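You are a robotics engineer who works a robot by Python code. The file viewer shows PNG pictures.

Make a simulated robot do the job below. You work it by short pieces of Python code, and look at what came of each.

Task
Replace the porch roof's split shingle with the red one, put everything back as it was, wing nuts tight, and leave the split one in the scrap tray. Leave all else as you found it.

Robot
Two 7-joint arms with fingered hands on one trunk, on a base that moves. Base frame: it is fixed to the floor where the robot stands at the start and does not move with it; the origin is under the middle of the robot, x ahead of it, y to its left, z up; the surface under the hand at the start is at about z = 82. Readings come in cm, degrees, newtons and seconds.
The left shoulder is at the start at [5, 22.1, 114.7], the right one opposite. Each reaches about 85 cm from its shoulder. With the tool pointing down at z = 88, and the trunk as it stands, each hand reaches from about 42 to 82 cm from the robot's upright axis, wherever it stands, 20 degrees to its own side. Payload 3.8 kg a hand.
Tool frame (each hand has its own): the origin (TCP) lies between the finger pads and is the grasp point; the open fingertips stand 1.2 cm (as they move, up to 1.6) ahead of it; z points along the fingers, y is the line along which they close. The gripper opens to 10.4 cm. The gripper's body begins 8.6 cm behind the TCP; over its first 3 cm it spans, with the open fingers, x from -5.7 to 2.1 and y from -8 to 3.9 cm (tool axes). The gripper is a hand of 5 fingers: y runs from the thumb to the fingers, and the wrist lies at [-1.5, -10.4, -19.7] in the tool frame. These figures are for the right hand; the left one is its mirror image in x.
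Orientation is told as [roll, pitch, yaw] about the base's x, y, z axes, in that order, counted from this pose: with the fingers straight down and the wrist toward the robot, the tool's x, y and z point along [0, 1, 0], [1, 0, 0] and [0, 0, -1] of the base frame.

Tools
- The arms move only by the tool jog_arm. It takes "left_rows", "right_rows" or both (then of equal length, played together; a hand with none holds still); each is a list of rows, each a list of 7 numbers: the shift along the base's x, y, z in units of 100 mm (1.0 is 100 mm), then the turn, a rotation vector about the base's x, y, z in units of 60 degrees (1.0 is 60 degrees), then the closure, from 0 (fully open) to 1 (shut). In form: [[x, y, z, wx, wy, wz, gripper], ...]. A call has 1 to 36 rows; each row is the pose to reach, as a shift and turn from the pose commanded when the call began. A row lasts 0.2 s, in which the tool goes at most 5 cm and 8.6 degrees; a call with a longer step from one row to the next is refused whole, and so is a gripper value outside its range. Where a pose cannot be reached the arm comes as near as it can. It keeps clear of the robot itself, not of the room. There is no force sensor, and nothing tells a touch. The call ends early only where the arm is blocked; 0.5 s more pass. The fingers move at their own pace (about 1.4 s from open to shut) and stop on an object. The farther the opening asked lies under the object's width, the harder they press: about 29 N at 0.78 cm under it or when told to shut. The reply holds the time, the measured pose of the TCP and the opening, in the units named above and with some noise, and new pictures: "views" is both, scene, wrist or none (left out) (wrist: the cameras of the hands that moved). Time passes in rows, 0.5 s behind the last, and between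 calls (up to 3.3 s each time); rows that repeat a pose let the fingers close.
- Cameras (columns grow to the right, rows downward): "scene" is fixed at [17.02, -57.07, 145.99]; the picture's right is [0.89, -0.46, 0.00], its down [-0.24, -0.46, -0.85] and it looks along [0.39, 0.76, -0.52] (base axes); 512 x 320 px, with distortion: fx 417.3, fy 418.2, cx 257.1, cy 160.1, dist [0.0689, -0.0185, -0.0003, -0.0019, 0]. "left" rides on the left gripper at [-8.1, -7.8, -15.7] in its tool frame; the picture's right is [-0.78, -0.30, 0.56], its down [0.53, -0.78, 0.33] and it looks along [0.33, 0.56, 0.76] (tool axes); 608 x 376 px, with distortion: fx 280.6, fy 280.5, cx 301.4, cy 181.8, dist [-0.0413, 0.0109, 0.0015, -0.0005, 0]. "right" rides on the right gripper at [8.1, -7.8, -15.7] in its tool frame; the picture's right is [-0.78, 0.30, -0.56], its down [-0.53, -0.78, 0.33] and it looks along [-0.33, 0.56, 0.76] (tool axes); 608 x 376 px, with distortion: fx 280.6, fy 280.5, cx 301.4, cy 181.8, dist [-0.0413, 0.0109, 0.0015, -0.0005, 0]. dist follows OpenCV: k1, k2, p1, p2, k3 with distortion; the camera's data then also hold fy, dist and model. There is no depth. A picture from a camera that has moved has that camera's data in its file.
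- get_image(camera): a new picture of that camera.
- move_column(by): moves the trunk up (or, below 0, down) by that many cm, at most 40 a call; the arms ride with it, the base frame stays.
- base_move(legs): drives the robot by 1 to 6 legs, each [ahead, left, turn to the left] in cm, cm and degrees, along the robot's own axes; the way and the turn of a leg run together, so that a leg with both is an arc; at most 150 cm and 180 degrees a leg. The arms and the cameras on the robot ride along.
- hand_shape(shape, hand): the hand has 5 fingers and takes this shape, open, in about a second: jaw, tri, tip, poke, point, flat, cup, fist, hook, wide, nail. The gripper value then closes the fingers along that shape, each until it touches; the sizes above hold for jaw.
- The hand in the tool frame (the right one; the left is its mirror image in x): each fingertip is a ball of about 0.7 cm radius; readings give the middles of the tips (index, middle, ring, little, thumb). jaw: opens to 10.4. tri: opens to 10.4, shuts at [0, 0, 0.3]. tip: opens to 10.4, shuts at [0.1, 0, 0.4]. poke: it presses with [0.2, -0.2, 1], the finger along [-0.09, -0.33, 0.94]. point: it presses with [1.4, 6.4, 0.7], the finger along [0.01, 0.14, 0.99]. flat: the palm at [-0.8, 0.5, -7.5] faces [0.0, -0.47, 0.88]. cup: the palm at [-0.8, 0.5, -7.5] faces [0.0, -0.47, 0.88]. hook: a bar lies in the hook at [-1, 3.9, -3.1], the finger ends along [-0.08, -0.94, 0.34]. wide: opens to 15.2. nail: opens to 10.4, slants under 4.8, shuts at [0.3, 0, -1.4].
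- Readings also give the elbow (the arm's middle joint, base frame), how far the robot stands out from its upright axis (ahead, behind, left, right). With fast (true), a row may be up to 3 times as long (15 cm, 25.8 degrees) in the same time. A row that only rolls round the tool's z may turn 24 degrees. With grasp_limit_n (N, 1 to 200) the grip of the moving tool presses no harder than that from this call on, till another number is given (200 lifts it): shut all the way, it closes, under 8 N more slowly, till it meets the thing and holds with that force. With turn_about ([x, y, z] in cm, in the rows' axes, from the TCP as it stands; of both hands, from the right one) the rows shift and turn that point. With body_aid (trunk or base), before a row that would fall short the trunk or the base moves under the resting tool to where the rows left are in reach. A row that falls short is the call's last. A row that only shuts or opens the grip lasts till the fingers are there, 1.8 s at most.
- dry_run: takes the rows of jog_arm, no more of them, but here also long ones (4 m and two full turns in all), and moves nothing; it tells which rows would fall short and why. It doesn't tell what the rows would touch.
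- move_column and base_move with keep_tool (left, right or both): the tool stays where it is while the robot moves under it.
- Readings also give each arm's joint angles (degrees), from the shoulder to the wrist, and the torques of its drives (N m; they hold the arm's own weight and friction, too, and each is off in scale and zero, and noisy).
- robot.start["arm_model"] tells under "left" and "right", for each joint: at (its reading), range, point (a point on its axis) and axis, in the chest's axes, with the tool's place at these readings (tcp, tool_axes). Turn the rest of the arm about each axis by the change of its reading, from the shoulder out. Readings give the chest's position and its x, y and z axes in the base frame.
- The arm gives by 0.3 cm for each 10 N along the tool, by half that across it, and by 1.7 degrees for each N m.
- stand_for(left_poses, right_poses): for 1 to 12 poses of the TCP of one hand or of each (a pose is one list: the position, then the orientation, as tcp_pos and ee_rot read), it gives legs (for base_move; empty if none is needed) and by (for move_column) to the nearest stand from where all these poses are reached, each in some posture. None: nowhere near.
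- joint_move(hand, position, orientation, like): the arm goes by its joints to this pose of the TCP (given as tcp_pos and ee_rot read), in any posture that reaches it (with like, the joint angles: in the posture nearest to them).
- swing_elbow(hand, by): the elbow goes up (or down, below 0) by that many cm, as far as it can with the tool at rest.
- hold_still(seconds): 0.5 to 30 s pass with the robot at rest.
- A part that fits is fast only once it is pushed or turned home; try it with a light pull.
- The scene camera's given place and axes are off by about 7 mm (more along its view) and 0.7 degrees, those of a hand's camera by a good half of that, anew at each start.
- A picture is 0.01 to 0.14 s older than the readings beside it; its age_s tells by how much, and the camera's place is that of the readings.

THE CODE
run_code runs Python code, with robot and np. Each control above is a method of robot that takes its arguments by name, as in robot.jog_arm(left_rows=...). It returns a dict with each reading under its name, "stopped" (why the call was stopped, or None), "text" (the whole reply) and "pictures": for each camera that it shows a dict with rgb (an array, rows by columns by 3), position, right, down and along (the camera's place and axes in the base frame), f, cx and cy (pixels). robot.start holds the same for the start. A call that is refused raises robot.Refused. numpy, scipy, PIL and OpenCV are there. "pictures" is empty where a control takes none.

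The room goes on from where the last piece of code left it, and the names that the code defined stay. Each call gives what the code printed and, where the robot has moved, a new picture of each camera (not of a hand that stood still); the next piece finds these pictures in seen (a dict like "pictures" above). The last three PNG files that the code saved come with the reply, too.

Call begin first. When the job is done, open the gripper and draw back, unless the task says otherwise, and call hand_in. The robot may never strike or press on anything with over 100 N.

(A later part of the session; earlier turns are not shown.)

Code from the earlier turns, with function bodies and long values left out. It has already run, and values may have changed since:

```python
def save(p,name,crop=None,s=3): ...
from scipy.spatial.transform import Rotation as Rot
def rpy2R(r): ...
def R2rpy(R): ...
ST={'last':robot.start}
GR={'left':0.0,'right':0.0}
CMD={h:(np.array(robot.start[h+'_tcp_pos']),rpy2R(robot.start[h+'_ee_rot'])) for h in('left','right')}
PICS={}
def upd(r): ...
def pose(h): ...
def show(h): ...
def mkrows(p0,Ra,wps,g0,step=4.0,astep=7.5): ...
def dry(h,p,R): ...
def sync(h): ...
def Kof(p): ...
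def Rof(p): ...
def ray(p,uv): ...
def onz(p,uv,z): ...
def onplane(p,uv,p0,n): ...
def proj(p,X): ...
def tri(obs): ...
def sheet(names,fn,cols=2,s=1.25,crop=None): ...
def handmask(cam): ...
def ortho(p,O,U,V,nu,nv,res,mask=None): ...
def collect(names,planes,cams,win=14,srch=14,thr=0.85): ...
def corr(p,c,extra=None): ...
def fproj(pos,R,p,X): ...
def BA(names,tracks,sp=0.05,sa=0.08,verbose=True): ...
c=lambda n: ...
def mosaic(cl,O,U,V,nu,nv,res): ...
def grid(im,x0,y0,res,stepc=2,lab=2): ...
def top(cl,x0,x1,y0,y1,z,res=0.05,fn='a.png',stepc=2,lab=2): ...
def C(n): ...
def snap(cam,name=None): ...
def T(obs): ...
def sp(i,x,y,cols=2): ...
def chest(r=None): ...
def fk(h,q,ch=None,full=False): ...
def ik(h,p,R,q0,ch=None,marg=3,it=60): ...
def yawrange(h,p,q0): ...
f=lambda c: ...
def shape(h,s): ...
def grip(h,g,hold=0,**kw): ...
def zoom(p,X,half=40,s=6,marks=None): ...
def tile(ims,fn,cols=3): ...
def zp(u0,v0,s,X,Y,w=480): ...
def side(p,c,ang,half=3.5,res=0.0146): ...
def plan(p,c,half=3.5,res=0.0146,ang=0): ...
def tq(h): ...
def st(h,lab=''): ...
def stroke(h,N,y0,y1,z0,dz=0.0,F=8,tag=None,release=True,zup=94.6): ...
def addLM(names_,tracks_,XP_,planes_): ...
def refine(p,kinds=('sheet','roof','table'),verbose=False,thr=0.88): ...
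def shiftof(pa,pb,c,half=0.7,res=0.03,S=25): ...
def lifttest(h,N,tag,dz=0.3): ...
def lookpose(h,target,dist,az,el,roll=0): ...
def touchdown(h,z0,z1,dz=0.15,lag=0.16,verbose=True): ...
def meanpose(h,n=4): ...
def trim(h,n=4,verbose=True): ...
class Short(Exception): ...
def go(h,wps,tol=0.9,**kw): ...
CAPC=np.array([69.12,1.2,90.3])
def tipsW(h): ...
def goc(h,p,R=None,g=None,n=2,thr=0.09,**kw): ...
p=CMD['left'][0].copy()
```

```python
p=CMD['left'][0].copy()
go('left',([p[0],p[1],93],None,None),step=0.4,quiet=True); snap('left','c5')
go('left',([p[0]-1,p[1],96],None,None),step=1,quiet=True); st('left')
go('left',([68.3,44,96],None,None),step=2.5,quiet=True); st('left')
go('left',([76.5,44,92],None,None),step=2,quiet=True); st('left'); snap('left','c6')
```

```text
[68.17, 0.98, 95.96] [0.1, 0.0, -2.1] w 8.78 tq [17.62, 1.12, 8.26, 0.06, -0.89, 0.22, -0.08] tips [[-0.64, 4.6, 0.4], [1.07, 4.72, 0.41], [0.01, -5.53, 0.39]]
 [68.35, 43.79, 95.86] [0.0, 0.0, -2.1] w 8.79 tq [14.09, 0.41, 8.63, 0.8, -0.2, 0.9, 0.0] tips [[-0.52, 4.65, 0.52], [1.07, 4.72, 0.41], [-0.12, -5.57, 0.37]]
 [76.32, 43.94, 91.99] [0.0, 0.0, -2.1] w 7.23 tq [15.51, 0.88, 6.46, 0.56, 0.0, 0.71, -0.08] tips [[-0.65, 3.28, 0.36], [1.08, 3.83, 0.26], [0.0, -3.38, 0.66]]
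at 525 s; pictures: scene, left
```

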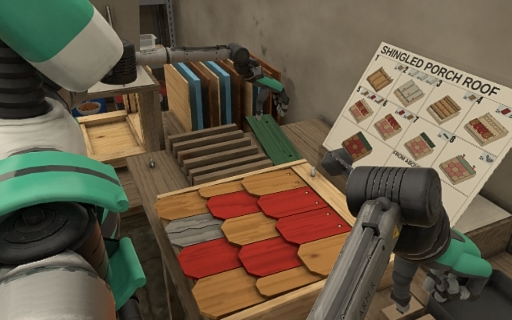

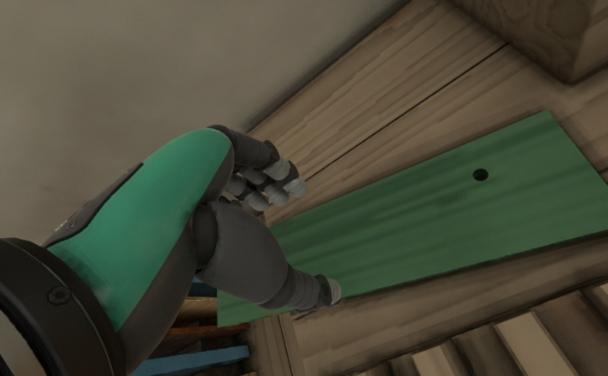

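```python
grip('left',0.25)
go('left',([72,40,101],None,None),quiet=True); snap('left','c7')
go('left',([62,18,102],rpy2R([0,5,0]),None),quiet=True,hold=1); snap('left','c8')
go('left',([62,12,102],rpy2R([-15,10,-20]),None),quiet=True,hold=1); snap('left','c9')
top(C('c7'),62,90,20,66,83.3,0.04,'a.png',2,2)
save(PICS['c8'],'b.png',(250,0,608,376),3); save(PICS['c9'],'c.png',(250,0,608,376),3)
```

```text
at 531 s; pictures: scene, left, a.png, b.png, c.png
```

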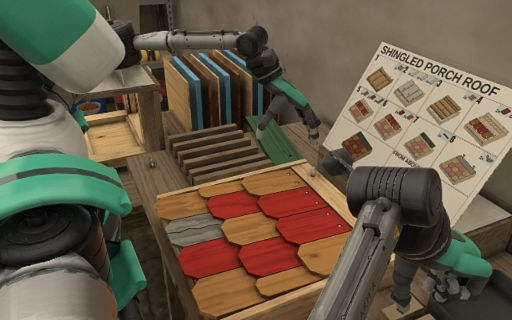

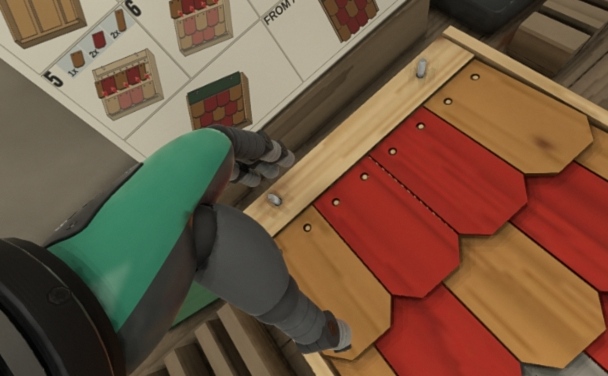

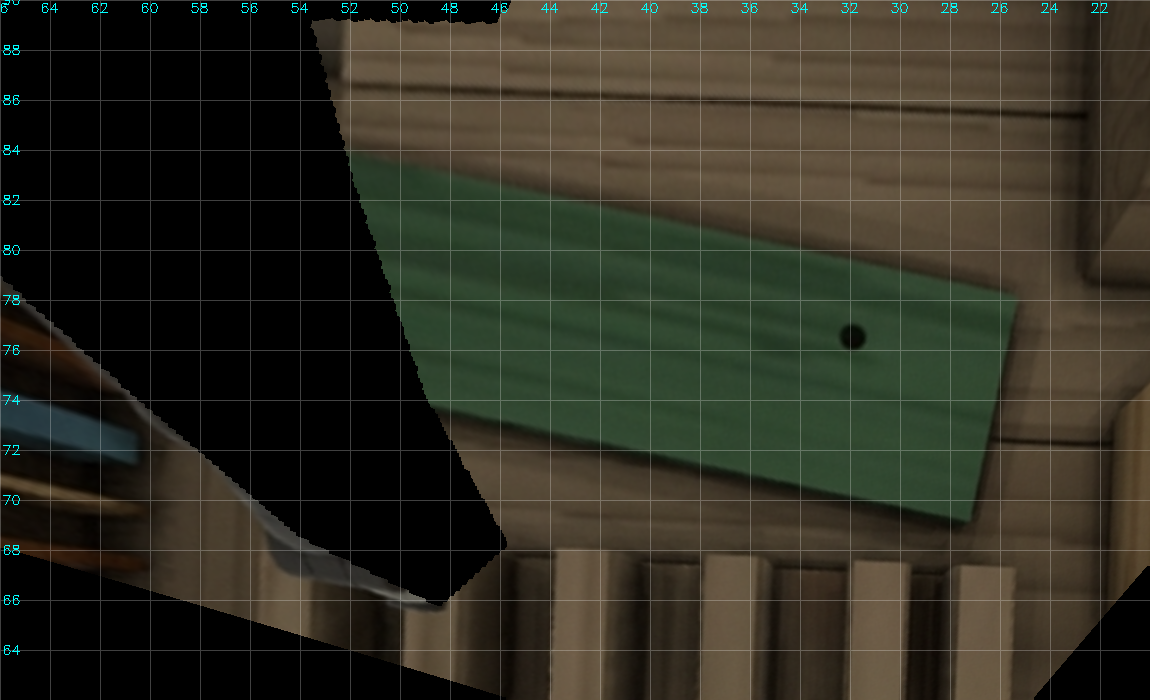

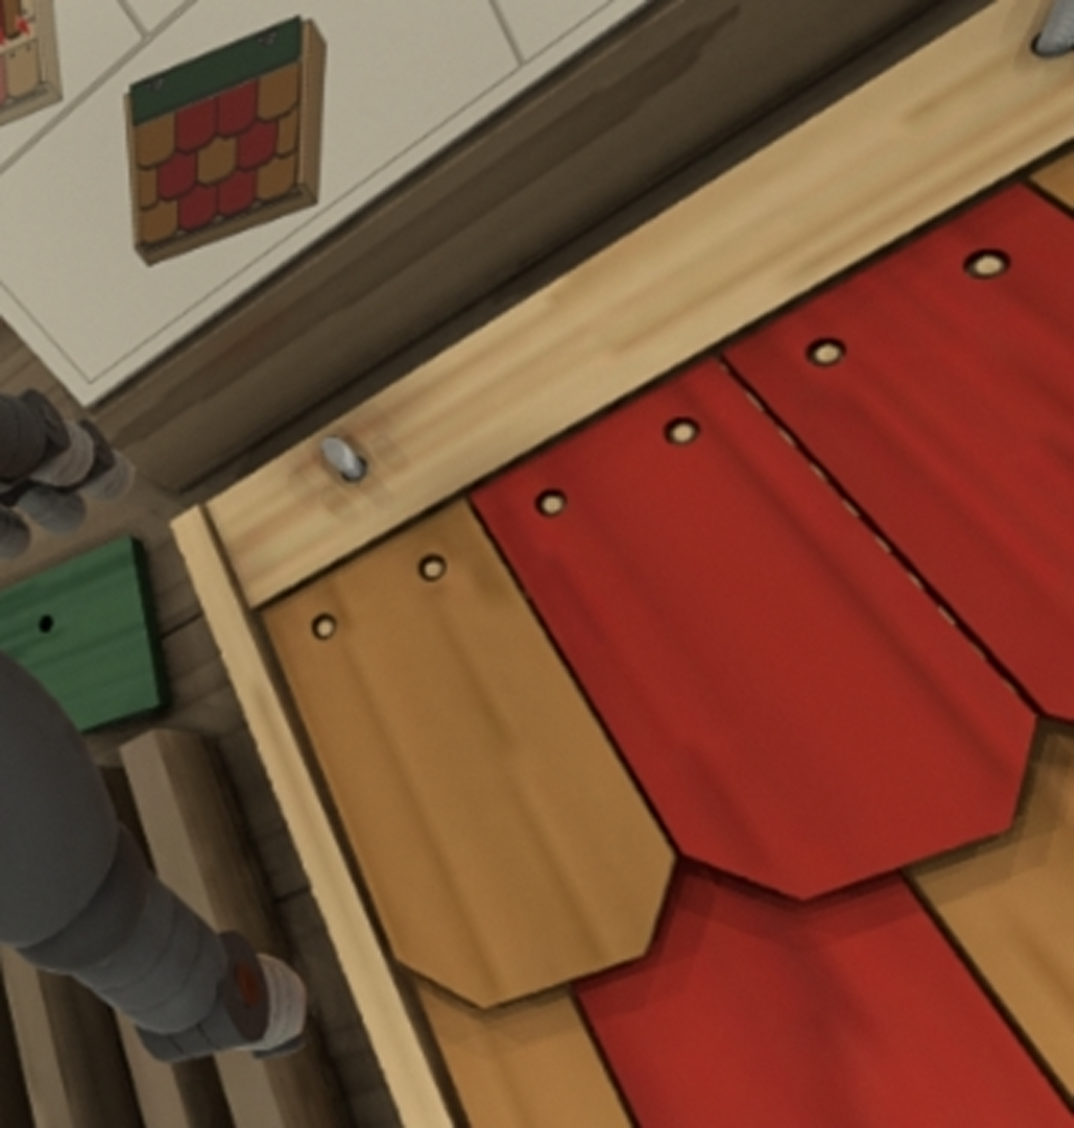

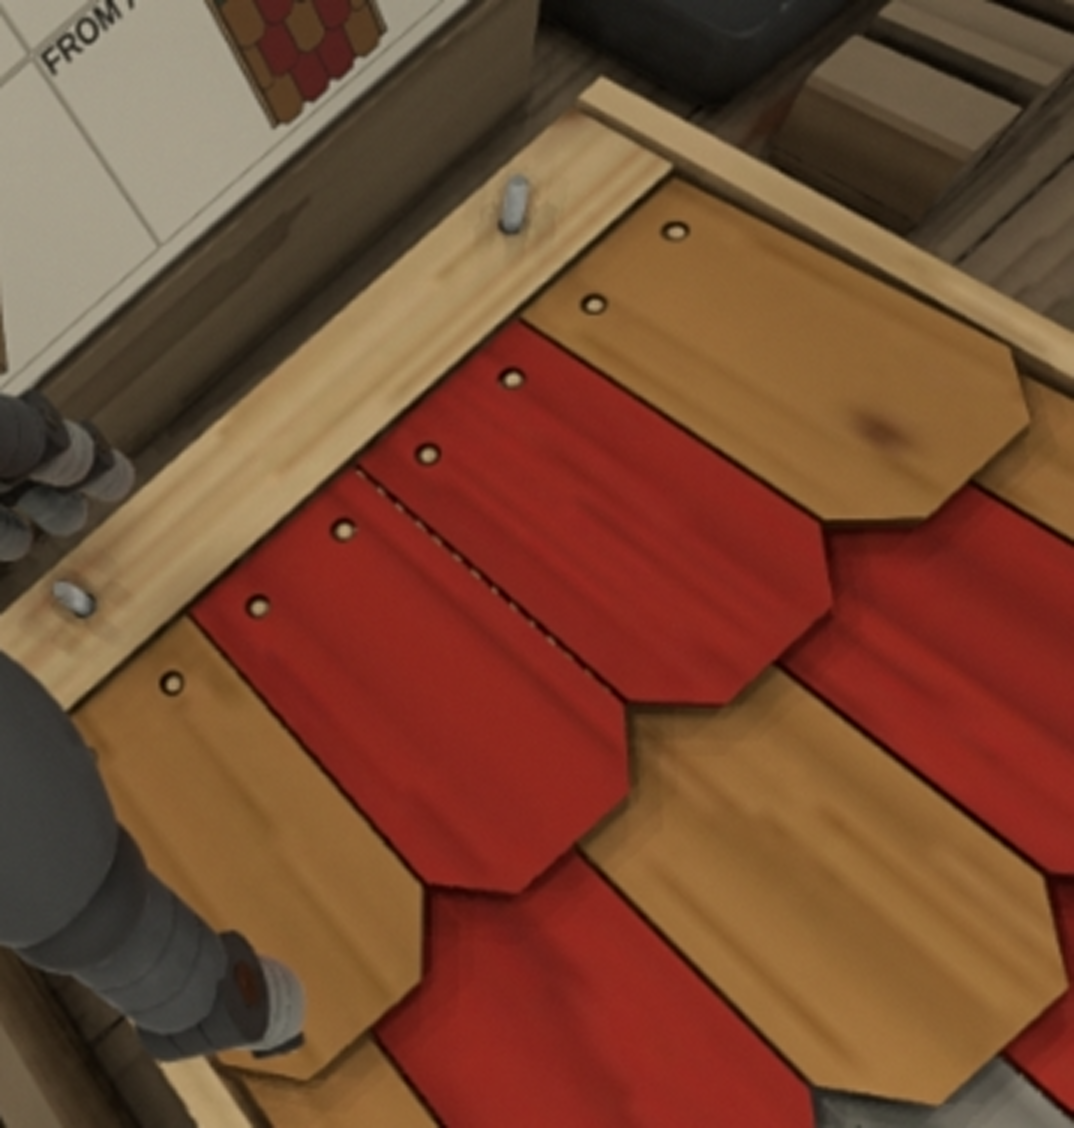

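```python
go('left',([58,28,106],rpy2R([0,0,0]),None),quiet=True)
shape('right','wide'); grip('right',0.3)
views=[('d1',[60,-10,102],[0,0,0]),('d2',[62,-4,100],[15,10,20]),('d3',[60,-2,99],[0,10,50]),('d4',[58,0,98],[25,-25,-20])]
for n,p_,o in views:
    t=dry('right',p_,rpy2R(o))
    if not t.startswith('every'): print(n,t[:400]); continue
    r=go('right',(p_,rpy2R(o),None),hold=1,quiet=True); snap('right',n); refine(n,('sheet',),True)
for n in('c8','c9'): refine(n,('sheet',),True)
sheet(['d1','d2','d3','d4'],'a.png')
cl=[C(n) for n in['d1','d2','d3','d4','c8','c9']]
top(cl,48,76,-20,23,88.8,0.03,'b.png',1,2);
```

```text
d1 n 34 corr [ 0.09  0.01 -0.02  0.02 -0.01  0.03] res 0.0678872109599169
d2 n 41 corr [-0.01 -0.01  0.08  0.03 -0.04 -0.02] res 0.05414372274533008
d3 n 43 corr [ 0.06  0.13 -0.02  0.07  0.01  0.06] res 0.06501882529479985
d4 n 89 corr [-0.03 -0.06 -0.01  0.03  0.02 -0.04] res 0.05122003879407799
c8 n 16 corr [ 0.04  0.02  0.04  0.03 -0.07  0.01] res 0.10671198233634982
c9 n 31 corr [ 0.02  0.01  0.01 -0.02 -0.03  0.02] res 0.12016019353602303
at 543 s; pictures: scene, right, left, a.png, b.png
```

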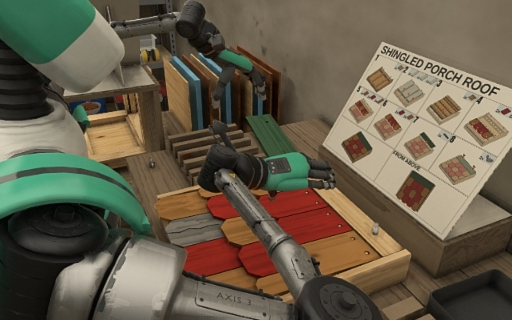

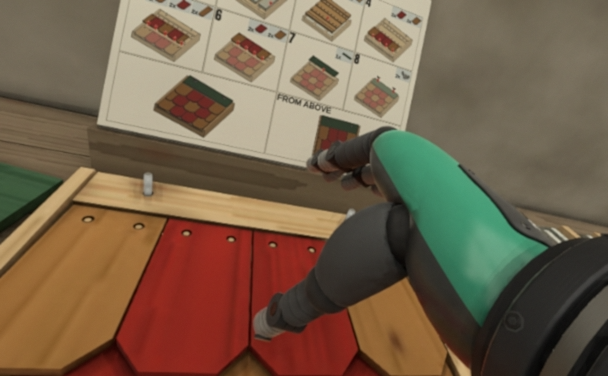

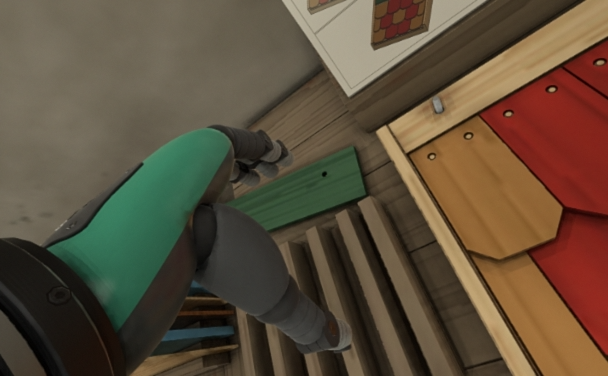

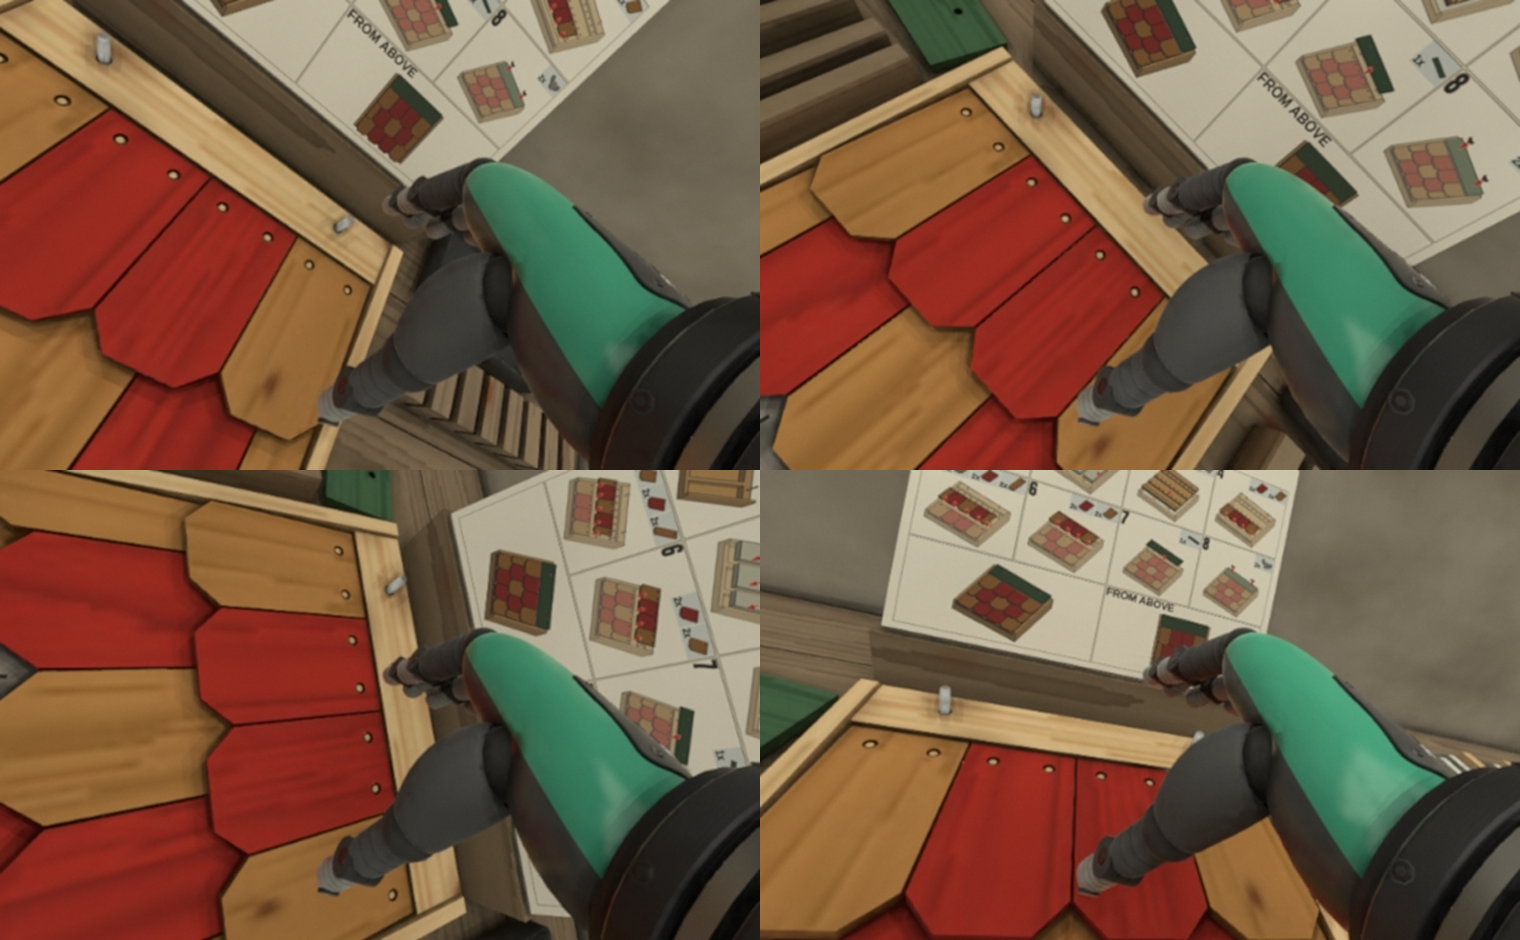

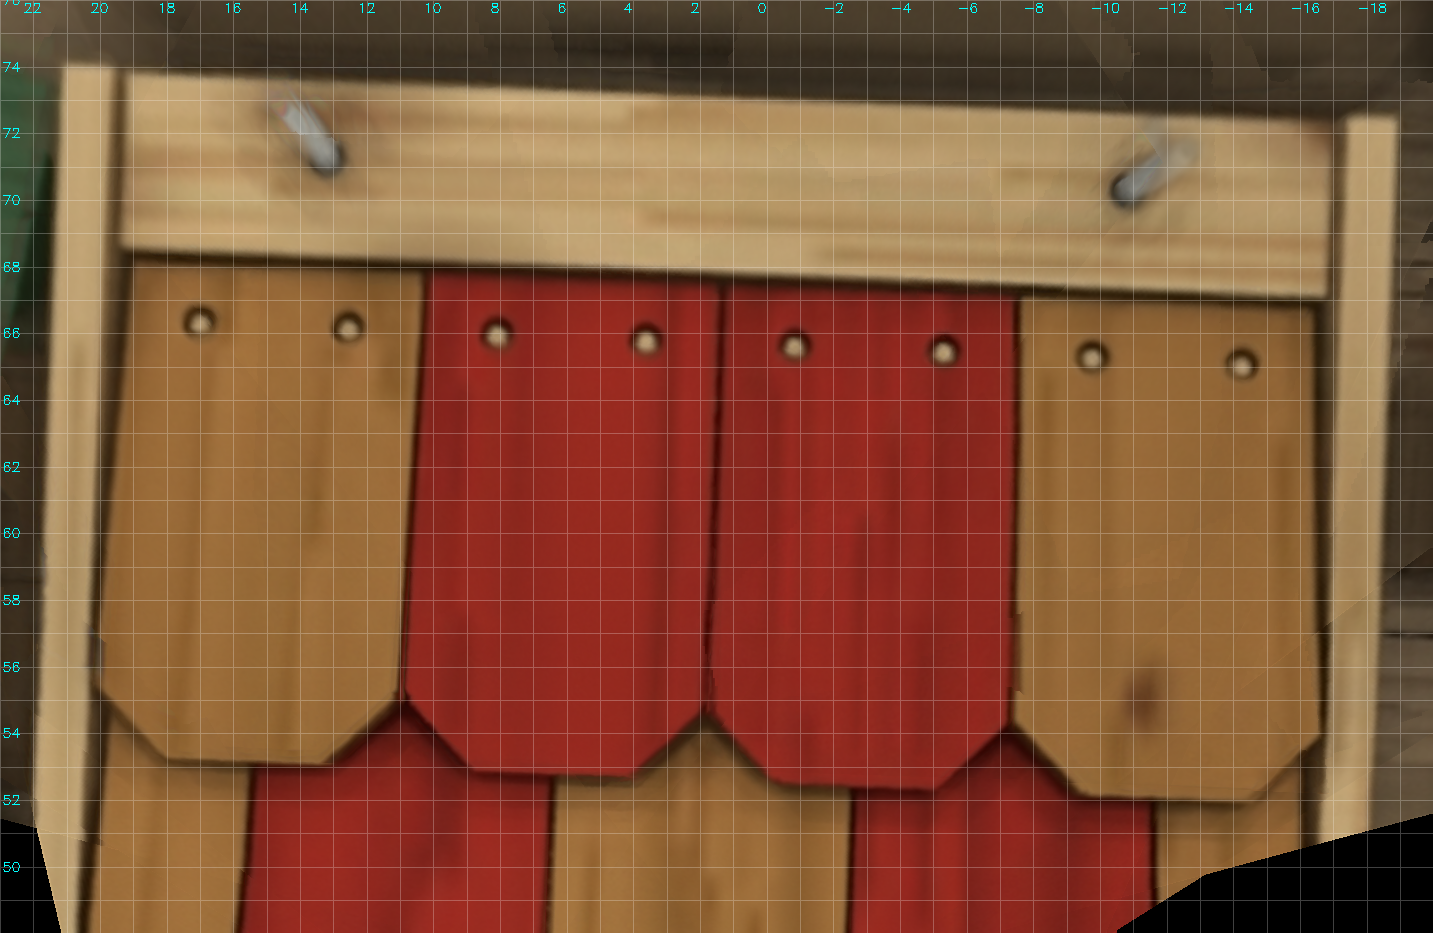

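```python
P=[[32.8,6.9,89.3,0,-87,-2],[34,6.9,96,0,-60,-2],[20,6.9,92,0,-85,-2],[26,6.9,99,0,-60,-2]]
print(robot.stand_for(right_poses=P)['text'])
print(robot.stand_for(left_poses=P)['text'])
cp,cR=chest();print(cp)
seeds=[[20,20,0,100,0,0,0],[0,30,-20,110,20,-20,20],[-20,40,-40,100,40,0,0],[50,60,-80,100,60,0,0]]
for bx,by,dz in[(-15,10,0),(-25,10,0),(-25,20,0),(-35,15,0),(-25,15,-10),(-35,15,-10),(-35,20,-15)]:
    ch=(np.array([bx+0.8,by,cp[2]+dz]),cR);out=[]
    for s in seeds[:2]:
        q=s;es=[];qs=[]
        for p in P:
            q,e=ik('right',p[:3],rpy2R(p[3:]),q,ch);es.append(round(e,1));qs.append(q.round())
        out.append((es,qs[0],qs[2],fk('right',qs[0],ch,True)[2][3].round()))
    print(bx,by,dz,out)
```

```text
legs: [[-22.5, 7.5, 0.0]]
by: 0.0
legs: [[0.0, -15.0, 0.0]]
by: 10.0
[9.7500e+00 9.0000e-02 1.1649e+02]
-15 10 0 [([np.float64(0.0), np.float64(0.0), np.float64(0.0), np.float64(0.0)], array([-15., -19., -15.,  95.,  -7.,  48., -19.]), array([-18.,  18., -48., 114.,  42.,  63., -63.]), array([-18.,  -2.,  90.])), ([np.float64(0.0), np.float64(0.0), np.float64(0.0), np.float64(0.0)], array([-15., -19., -14.,  95.,  -8.,  48., -19.]), array([-18.,  18., -48., 114.,  42.,  63., -63.]), array([-18.,  -2.,  90.]))]
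-25 10 0 [([np.float64(0.0), np.float64(0.0), np.float64(0.0), np.float64(0.0)], array([  6., -19., -10.,  78.,  -1.,  47., -21.]), array([ -5.,  13., -42., 106.,  49.,  55., -61.]), array([-18.,  -2.,  89.])), ([np.float64(0.0), np.float64(0.0), np.float64(0.0), np.float64(0.0)], array([  5., -20.,  -9.,  78.,  -4.,  47., -20.]), array([ -4.,  13., -43., 106.,  50.,  55., -62.]), array([-18.,  -2.,  89.]))]
-25 20 0 [([np.float64(0.0), np.float64(0.0), np.float64(0.0), np.float64(0.0)], array([  3., -12.,  -2.,  86.,  -6.,  42.,  -7.]), array([-24., -10.,  -8., 114.,  -6.,  39.,  -9.]), array([-19.,   4.,  87.])), ([np.float64(0.0), np.float64(0.0), np.float64(0.0), np.float64(0.0)], array([  3., -17.,   3.,  86., -16.,  43.,  -1.]), array([-25., -18.,  -4., 114., -19.,  41.,   2.]), array([-19.,   6.,  88.]))]
-35 15 0 [([np.float64(0.0), np.float64(0.0), np.float64(0.0), np.float64(0.0)], array([ 27., -17.,   2.,  56.,  -6.,  49., -13.]), array([ -4., -19.,  -7.,  96., -11.,  37., -11.]), array([-18.,   1.,  91.])), ([np.float64(0.0), np.float64(0.0), np.float64(0.0), np.float64(0.0)], array([ 27., -18.,   4.,  56.,  -9.,  49., -11.]), array([ -4., -19.,  -7.,  96., -11.,  37., -11.]), array([-18.,   2.,  91.]))]
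-25 15 -10 [([np.float64(0.0), np.float64(0.0), np.float64(0.0), np.float64(0.0)], array([  1., -20.,  -8., 101., -11.,  27., -12.]), array([-27., -19., -19., 128., -17.,  25., -11.]), array([-20.,   3.,  79.])), ([np.float64(0.0), np.float64(0.0), np.float64(0.0), np.float64(0.0)], array([  1., -18.,  -9., 101.,  -7.,  27., -15.]), array([-27., -19., -19., 128., -16.,  25., -12.]), array([-20.,   2.,  78.]))]
-35 15 -10 [([np.float64(0.0), np.float64(0.0), np.float64(0.0), np.float64(0.0)], array([ 22., -20.,  -0.,  78.,  -9.,  30., -12.]), array([ -5., -19., -12., 112.,  -8.,  20., -16.]), array([-20.,   3.,  80.])), ([np.float64(0.0), np.float64(0.0), np.float64(0.0), np.float64(0.0)], array([ 22., -19.,  -2.,  78.,  -6.,  30., -14.]), array([ -5., -19., -12., 112.,  -7.,  20., -17.]), array([-20.,   2.,  80.]))]
-35 20 -15 [([np.float64(0.0), np.float64(0.0), np.float64(0.0), np.float64(0.0)], array([ 23., -14.,  -1.,  89.,  -7.,  20.,  -8.]), array([ -2., -15.,  -8., 122., -15.,   9.,  -3.]), array([-20.,   5.,  75.])), ([np.float64(0.0), np.float64(0.0), np.float64(0.0), np.float64(0.0)], array([ 23., -19.,   4.,  89., -24.,  21.,   5.]), array([ -2., -18.,  -7., 122., -30.,   9.,  11.]), array([-20.,   7.,  75.]))]
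at 543 s; pictures: scene
```

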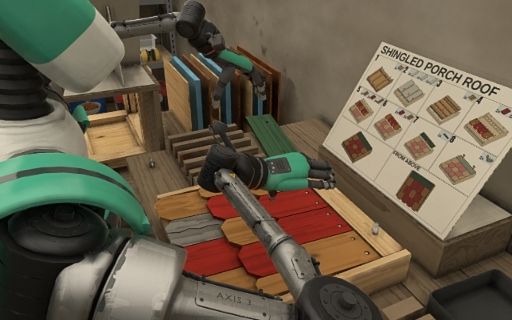

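```python
go('right',([58,-20,108],rpy2R([0,0,0]),None),quiet=True)
go('left',([56,25,108],rpy2R([0,0,0]),None),quiet=True)
r=upd(robot.base_move(legs=[[-9,0,0]])); sync('left');sync('right'); print(r['robot x, y, heading'])
rng=np.random.default_rng(0)
def camdir(h,R): return R@np.array([-0.33 if h=='right' else 0.33,0.56,0.76])
best=[]
q0=ST['last']['right_joint angles']
for P in([25,-58,108],[35,-55,108],[20,-65,108]):
  for o in([-30,0,-100],[-30,0,-80],[0,-20,-100],[0,-20,-120],[-20,-20,-90]):
    R=rpy2R(o);q,e=ik('right',P,R,q0);print(P,o,camdir('right',R).round(2),q.round(),round(e,1))
```

```text
[-0.14, 0.22, -0.1]
[25, -58, 108] [-30, 0, -100] [-0.75 -0.44 -0.49] [  26.  122.  -25.  107.   85. -112.   88.] 0.0
[25, -58, 108] [-30, 0, -80] [-0.56 -0.67 -0.49] [  51.  116.  -39.  118.   70. -112.   72.] 0.0
[25, -58, 108] [0, -20, -100] [-0.46 -0.72 -0.52] [  69.  121.  -56.  134.   54. -111.  108.] 0.0
[25, -58, 108] [0, -20, -120] [-0.68 -0.52 -0.52] [  33.  125.  -31.  123.   74. -112.  130.] 0.0
[25, -58, 108] [-20, -20, -90] [-0.57 -0.73 -0.37] [  43.  122.  -38.  128.   62. -111.   99.] 0.0
[35, -55, 108] [-30, 0, -100] [-0.75 -0.44 -0.49] [ 148.   67. -144.   79.   77. -112.   82.] 7.3
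[35, -55, 108] [-30, 0, -80] [-0.56 -0.67 -0.49] [ 156.   74. -144.   93.   66. -112.   69.] 5.5
[35, -55, 108] [0, -20, -100] [-0.46 -0.72 -0.52] [  18.  113.  -10.  120.   62. -112.  119.] 0.0
[35, -55, 108] [0, -20, -120] [-0.68 -0.52 -0.52] [ 150.   72. -144.   92.   64. -112.  119.] 9.7
[35, -55, 108] [-20, -20, -90] [-0.57 -0.73 -0.37] [ 154.   77. -144.  100.   53. -112.   87.] 7.9
[20, -65, 108] [-30, 0, -100] [-0.75 -0.44 -0.49] [  48.  120.  -44.  102.   72. -111.   75.] 0.0
[20, -65, 108] [-30, 0, -80] [-0.56 -0.67 -0.49] [  71.  121.  -58.  113.   61. -107.   58.] 0.0
[20, -65, 108] [0, -20, -100] [-0.46 -0.72 -0.52] [  88.  130.  -72.  130.   45. -102.   93.] 0.0
[20, -65, 108] [0, -20, -120] [-0.68 -0.52 -0.52] [  63.  124.  -56.  120.   57. -112.  114.] 0.0
[20, -65, 108] [-20, -20, -90] [-0.57 -0.73 -0.37] [  71.  125.  -63.  125.   48. -106.   83.] 0.0
at 547 s; pictures: scene, right, left
```

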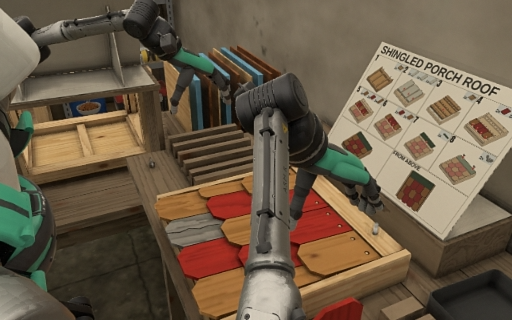

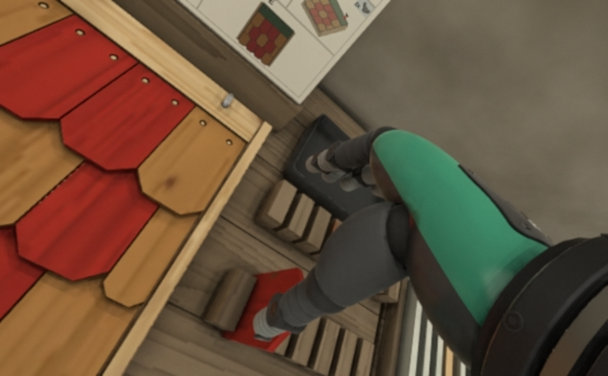

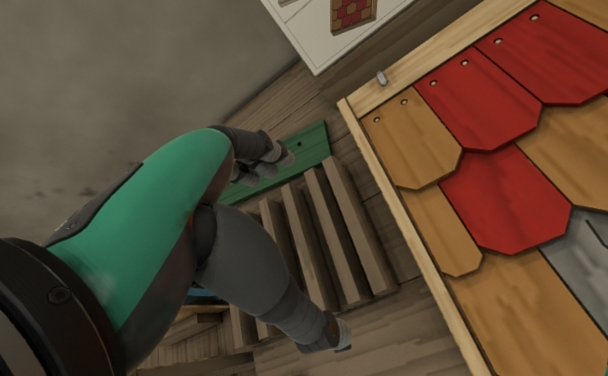

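```python
go('right',([42,-45,110],rpy2R([0,-15,-45]),None),quiet=True); snap('right','e1')
t=dry('right',[27,-58,110],rpy2R([0,-25,-100]));print(t[:300])
sheet(['e1'],'a.png',1,2)
```

```text
every row is in reach
right fingertips at the last pose, as now bent (base frame): [[26.7, -63.5, 112.2], [25.0, -63.3, 112.3], [23.5, -63.0, 112.7], [22.1, -61.7, 114.3], [28.1, -52.7, 107.3]]
at 549 s; pictures: scene, right, a.png
```

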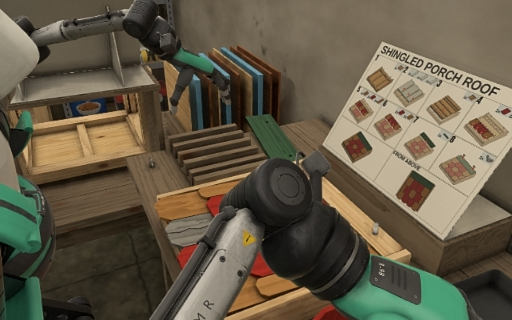

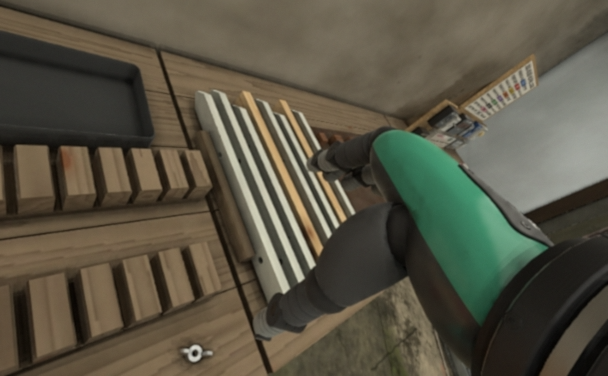

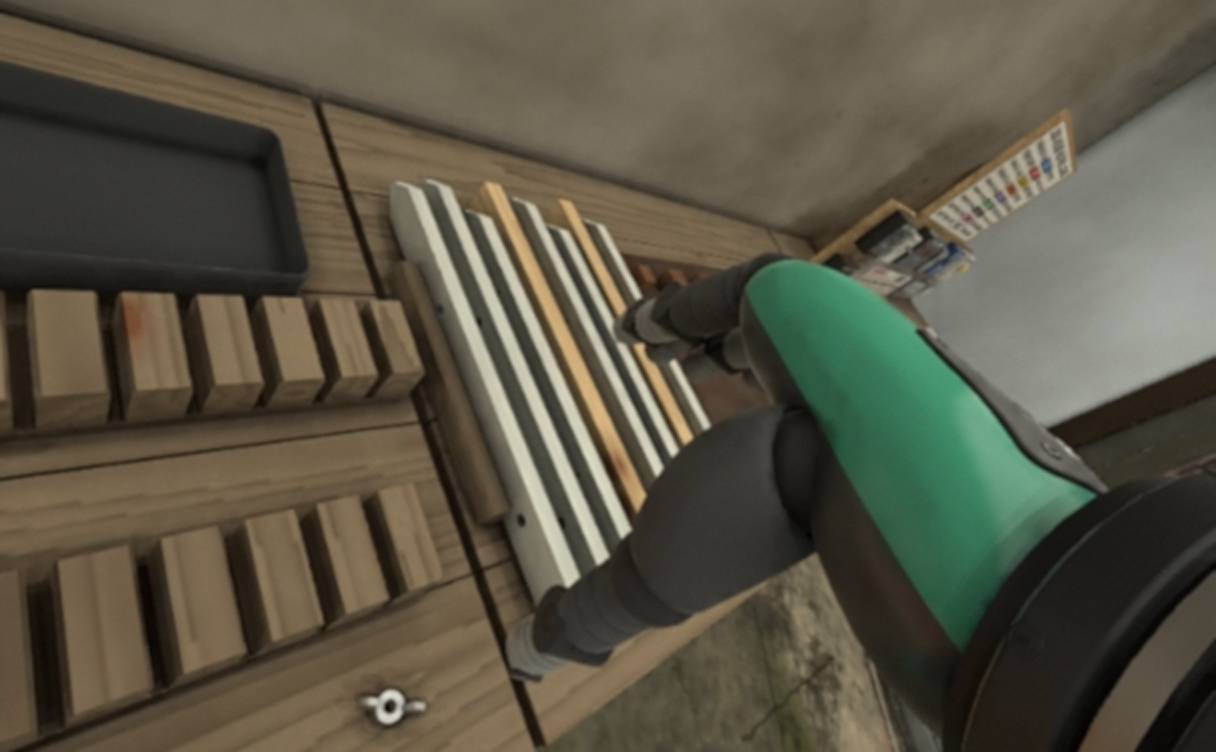

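```python
go('right',([27,-60,110],rpy2R([0,-25,-100]),None)); snap('right','e2')
t=dry('right',[15,-68,110],rpy2R([0,-25,-135]));print(t[:300])
if t.startswith('every'):
    go('right',([15,-68,110],rpy2R([0,-25,-135]),None)); snap('right','e3')
sheet([n for n in['e2','e3'] if n in PICS],'a.png',2,1.3)
```

```text
right t 551.1 [27.01, -59.94, 109.93] [0.3, -25.4, -100.1] w 10.48 q [71.9, 114.7, -56.6, 129.9, 44.7, -115.3, 103.2] elb [-3.86, -49.57, 121.79]
   err [ 0.01  0.06 -0.07] [-0.4 -0.2  0. ]
every row is in reach
right fingertips at the last pose, as now bent (base frame): [[11.5, -72.2, 112.3], [10.1, -71.2, 112.4], [9.0, -70.0, 112.8], [8.6, -68.1, 114.4], [18.7, -64.1, 107.5]]
right t 552.6 [14.86, -67.95, 110.16] [0.0, -24.9, -135.1] w 10.48 q [47.6, 129.6, -51.9, 112.6, 64.7, -112.2, 121.0] elb [-4.83, -46.08, 130.47]
   err [-0.14  0.05  0.16] [ 0.1 -0.1 -0.1]
at 553 s; pictures: scene, right, a.png
```

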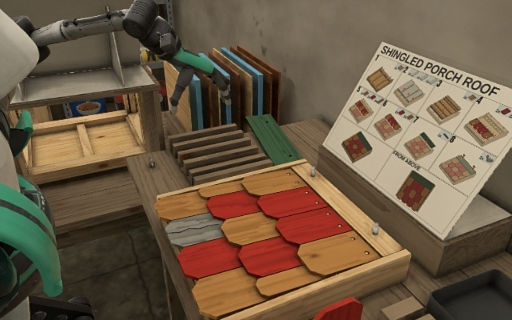

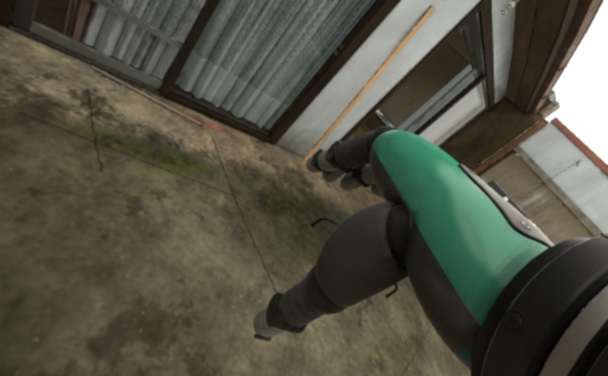

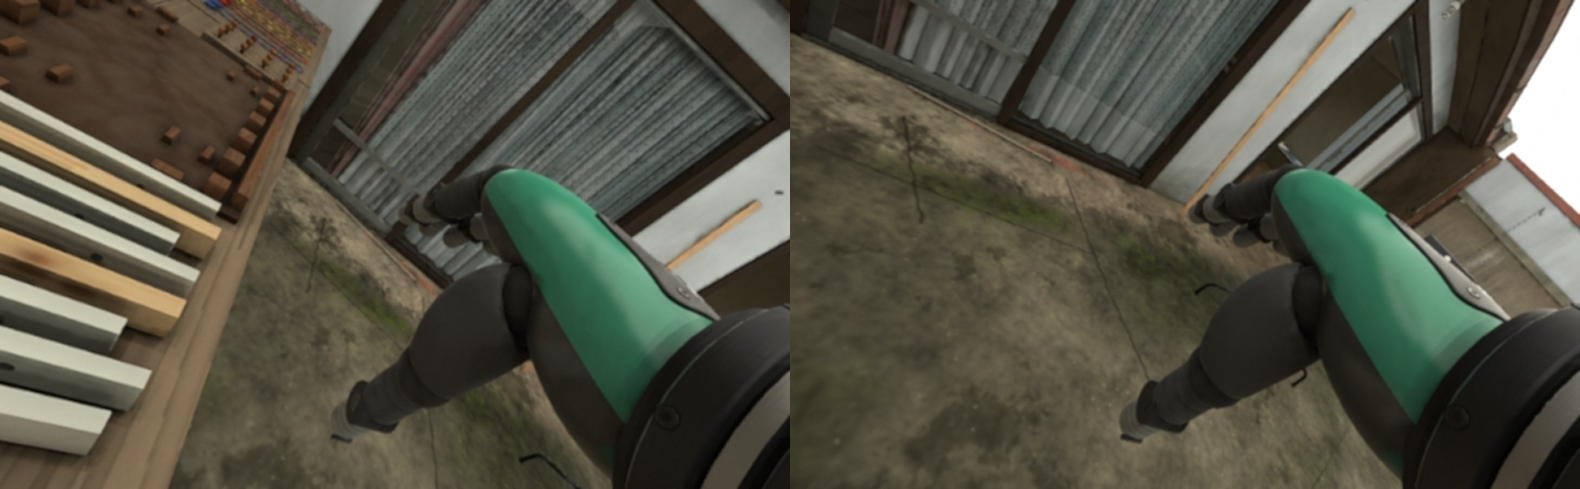

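```python
q0=ST['last']['right_joint angles'];res=[]
tg=np.array([-75,-5,30.])
for cam in([0,-65,120],[-10,-70,120],[10,-60,125]):
    d=np.array(cam)-tg;dist=np.linalg.norm(d);az=np.degrees(np.arctan2(d[1],d[0]));el=np.degrees(np.arcsin(d[2]/dist))
    for roll in range(-180,180,30):
        p,R=lookpose('right',tg,dist,az,el,roll);q,e=ik('right',p,R,q0)
        if e<0.2: res.append((np.abs(q-q0).max(),p,R,q,roll))
res.sort(key=lambda t:t[0])
for t in res[:6]: print(round(t[0]),t[1].round(),R2rpy(t[2]).round(),t[3].round(),t[4])
```

```text
91 [-11. -57. 105.] [ 22. -17. 103.] [ -1. 141. -97.  90. 156. -97. 168.] 0
102 [-24. -58. 114.] [ -49.   13. -153.] [  -7.  143. -122.   86.  161.  -67.   19.] -120
121 [-26. -61. 113.] [ -52.   34. -133.] [  20.  144. -118.   71.  142.  -76.   -0.] -150
140 [-26. -65. 110.] [ -44.   55. -107.] [  74.  143.  -85.   55.   79. -110.  -19.] -180
142 [ -5. -61. 113.] [ -8.  69. -40.] [  53.  144.  -72.   87.  111. -111.  -21.] 150
151 [-15. -64. 108.] [ -8.  69. -46.] [  69.  141.  -84.   74.   96. -111.  -30.] 150
at 553 s; pictures: none, as the robot has not moved
```

```python
go('right',[([27,-60,110],rpy2R([0,-25,-100]),None),([42,-45,110],rpy2R([0,-15,-45]),None),([48,-22,110],rpy2R([0,-20,0]),None)],quiet=True)
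for i in range(3):
    t0=ST['last']['time']; r=upd(robot.base_move(legs=[[-8,0,0]])); print(r['robot x, y, heading'],round(r['time']-t0,1),r['stopped'])
    if r['stopped'] or r['time']-t0>2.5: break
sync('left');sync('right');show('left');show('right')
```

```text
[-8.13, 0.03, 0.1] 1.7 None
[-16.14, -0.3, -0.0] 1.7 None
[-23.78, 0.31, -0.1] 1.7 None
left t 562.1 [23.06, 24.74, 107.79] [0.0, 0.4, 0.2] w 11.43 q [112.3, 74.8, -84.8, 124.8, 76.1, -80.4, 51.0] elb [-9.28, 49.74, 119.16]
right t 562.1 [24.02, -21.79, 109.94] [0.2, -20.3, 0.0] w 10.48 q [52.5, 63.0, -23.1, 137.9, 46.1, -88.3, 51.4] elb [-7.41, -47.64, 107.99]
at 562 s; pictures: scene, right, left
```

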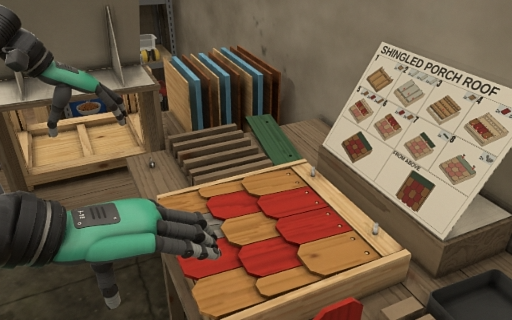

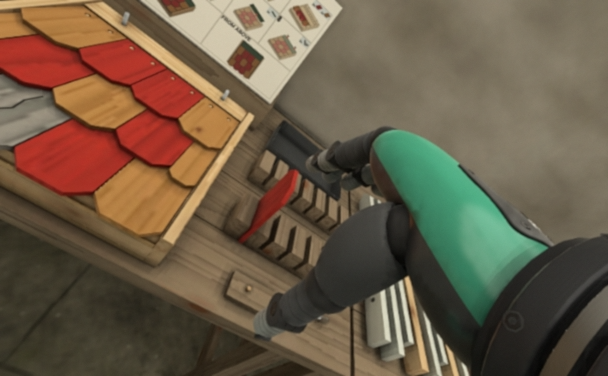

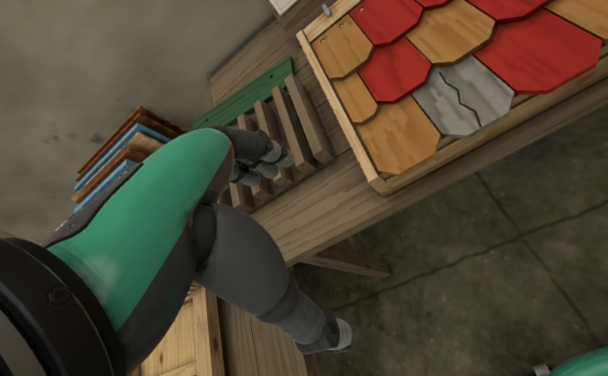

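```python
shape('right','jaw'); grip('right',0.6)
views=[('f1',[22,-8,102],[0,-55,10]),('f2',[22,-2,96],[0,-75,10]),('f3',[24,2,90],[0,-87,15])]
for n,p_,o in views:
    t=dry('right',p_,rpy2R(o))
    if not t.startswith('every'): print(n,t[:500]); continue
    r=go('right',(p_,rpy2R(o),None),hold=1); snap('right',n); refine(n,('sheet',),True)
for n,f in zip(['f1','f2','f3'],'abc'):
    if n in PICS: save(PICS[n],f+'.png',(0,0,420,376),3)
```

```text
f1 right hand would fall short: row 1, 2, 3 (row 1: joint 4 at its end (1 is at the shoulder); short by 1.9 cm and 4.0 degrees; the last pose is in reach with the trunk moved by 5.0 cm; with body_aid the robot looks for a place from which the rows are in reach)
right fingertips at the last pose, as now bent (base frame): [[23.8, -7.0, 104.1], [24.0, -8.7, 104.0], [24.2, -10.3, 104.3], [23.4, -12.0, 105.2], [20.6, -8.2, 99.4]]
f2 right hand would fall short: row 1, 2, 3, 4 (row 1: joint 4 at its end (1 is at the shoulder); short by 2.7 cm and 6.0 degrees; another posture of the arm reaches the last pose; with body_aid the robot looks for a place from which the rows are in reach)
right fingertips at the last pose, as now bent (base frame): [[23.0, -1.1, 98.6], [23.3, -2.8, 98.5], [23.3, -4.4, 98.8], [22.3, -6.2, 99.2], [21.5, -2.0, 93.1]]
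f3 right hand would fall short: row 1, 2, 3, 4, 5 (row 1: joint 4 at its end (1 is at the shoulder); short by 2.4 cm and 5.0 degrees; another posture of the arm reaches the last pose; with body_aid the robot looks for a place from which the rows are in reach)
right fingertips at the last pose, as now bent (base frame): [[24.4, 2.8, 92.8], [24.8, 1.2, 92.7], [24.9, -0.5, 92.9], [24.0, -2.4, 93.1], [24.1, 2.1, 87.1]]
at 565 s; pictures: scene, right
```

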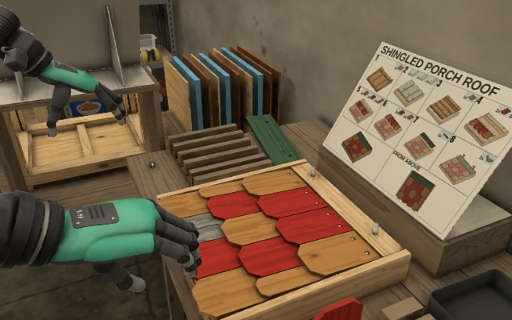

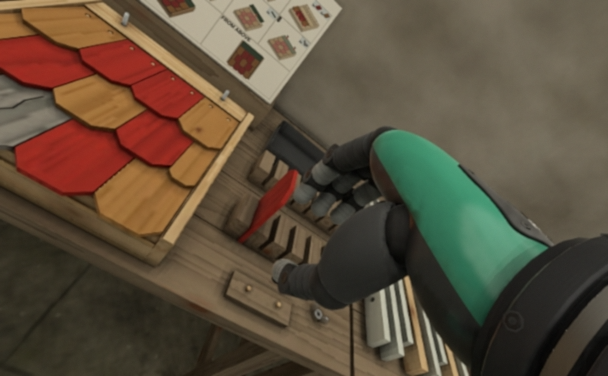

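```python
def dryw(h,wps):
    p0,Ra=pose(h)
    rows,_,_,_=mkrows(p0,Ra,wps,GR[h],step=6,astep=12)
    t=robot.dry_run(**{h+'_rows':rows[:36]})['text'];return t.split('\n')[0]
wps=[([34,-12,108],rpy2R([0,-35,10]),None),([34,-4,101],rpy2R([0,-60,15]),None),([27,0,96],rpy2R([0,-78,15]),None),([24,2,90],rpy2R([0,-87,15]),None)]
t=dryw('right',wps);print(t)
if t.startswith('every'):
    for n,w in zip(['f0','f1','f2','f3'],wps):
        go('right',w,hold=1); snap('right',n); refine(n,('sheet',),True)
    for n,f in zip(['f1','f2','f3'],'abc'): save(PICS[n],f+'.png',(0,0,420,376),3)
```

```text
every row is in reach
right t 566.6 [33.7, -12.05, 108.08] [-0.2, -34.8, 10.0] w 4.18 q [54.6, 44.4, -39.3, 124.5, 20.1, -69.7, 47.2] elb [-1.37, -40.95, 102.86]
   err [-0.3  -0.05  0.08] [-0.2  0.2 -0.1]
f0 n 110 corr [-0.03 -0.01  0.01  0.02 -0.   -0.02] res 0.0653820856551377
right t 567.9 [33.83, -3.98, 101.19] [-0.4, -59.8, 14.9] w 4.18 q [31.8, 33.2, -45.3, 119.2, -36.5, -41.9, 69.6] elb [-6.93, -36.51, 93.76]
   err [-0.17  0.02  0.19] [-0.2  0.1 -0.4]
f1 n 86 corr [-0.07 -0.04  0.02 -0.02 -0.02 -0.09] res 0.08775419288491548
right t 568.9 [26.68, -0.02, 96.16] [-0.1, -78.0, 15.2] w 4.18 q [16.3, 27.1, -51.8, 111.9, -97.7, -43.4, 110.5] elb [-13.07, -33.36, 89.98]
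   err [-0.32 -0.02  0.16] [-0.  -0.   0.1]
f2 n 79 corr [ 0.01 -0.03  0.04  0.04 -0.06 -0.07] res 0.08838867673505035
right t 569.7 [23.86, 2.06, 90.11] [5.1, -87.1, 9.8] w 4.18 q [18.2, 23.3, -62.0, 95.1, -117.8, -60.8, 128.5] elb [-12.74, -31.05, 88.93]
   err [-0.14  0.06  0.11] [ 0.3 -0.  -0.1]
f3 n 30 corr [ 0.01 -0.01 -0.01  0.02  0.04 -0.03] res 0.10447122933443609
at 570 s; pictures: scene, right, a.png, b.png, c.png
```

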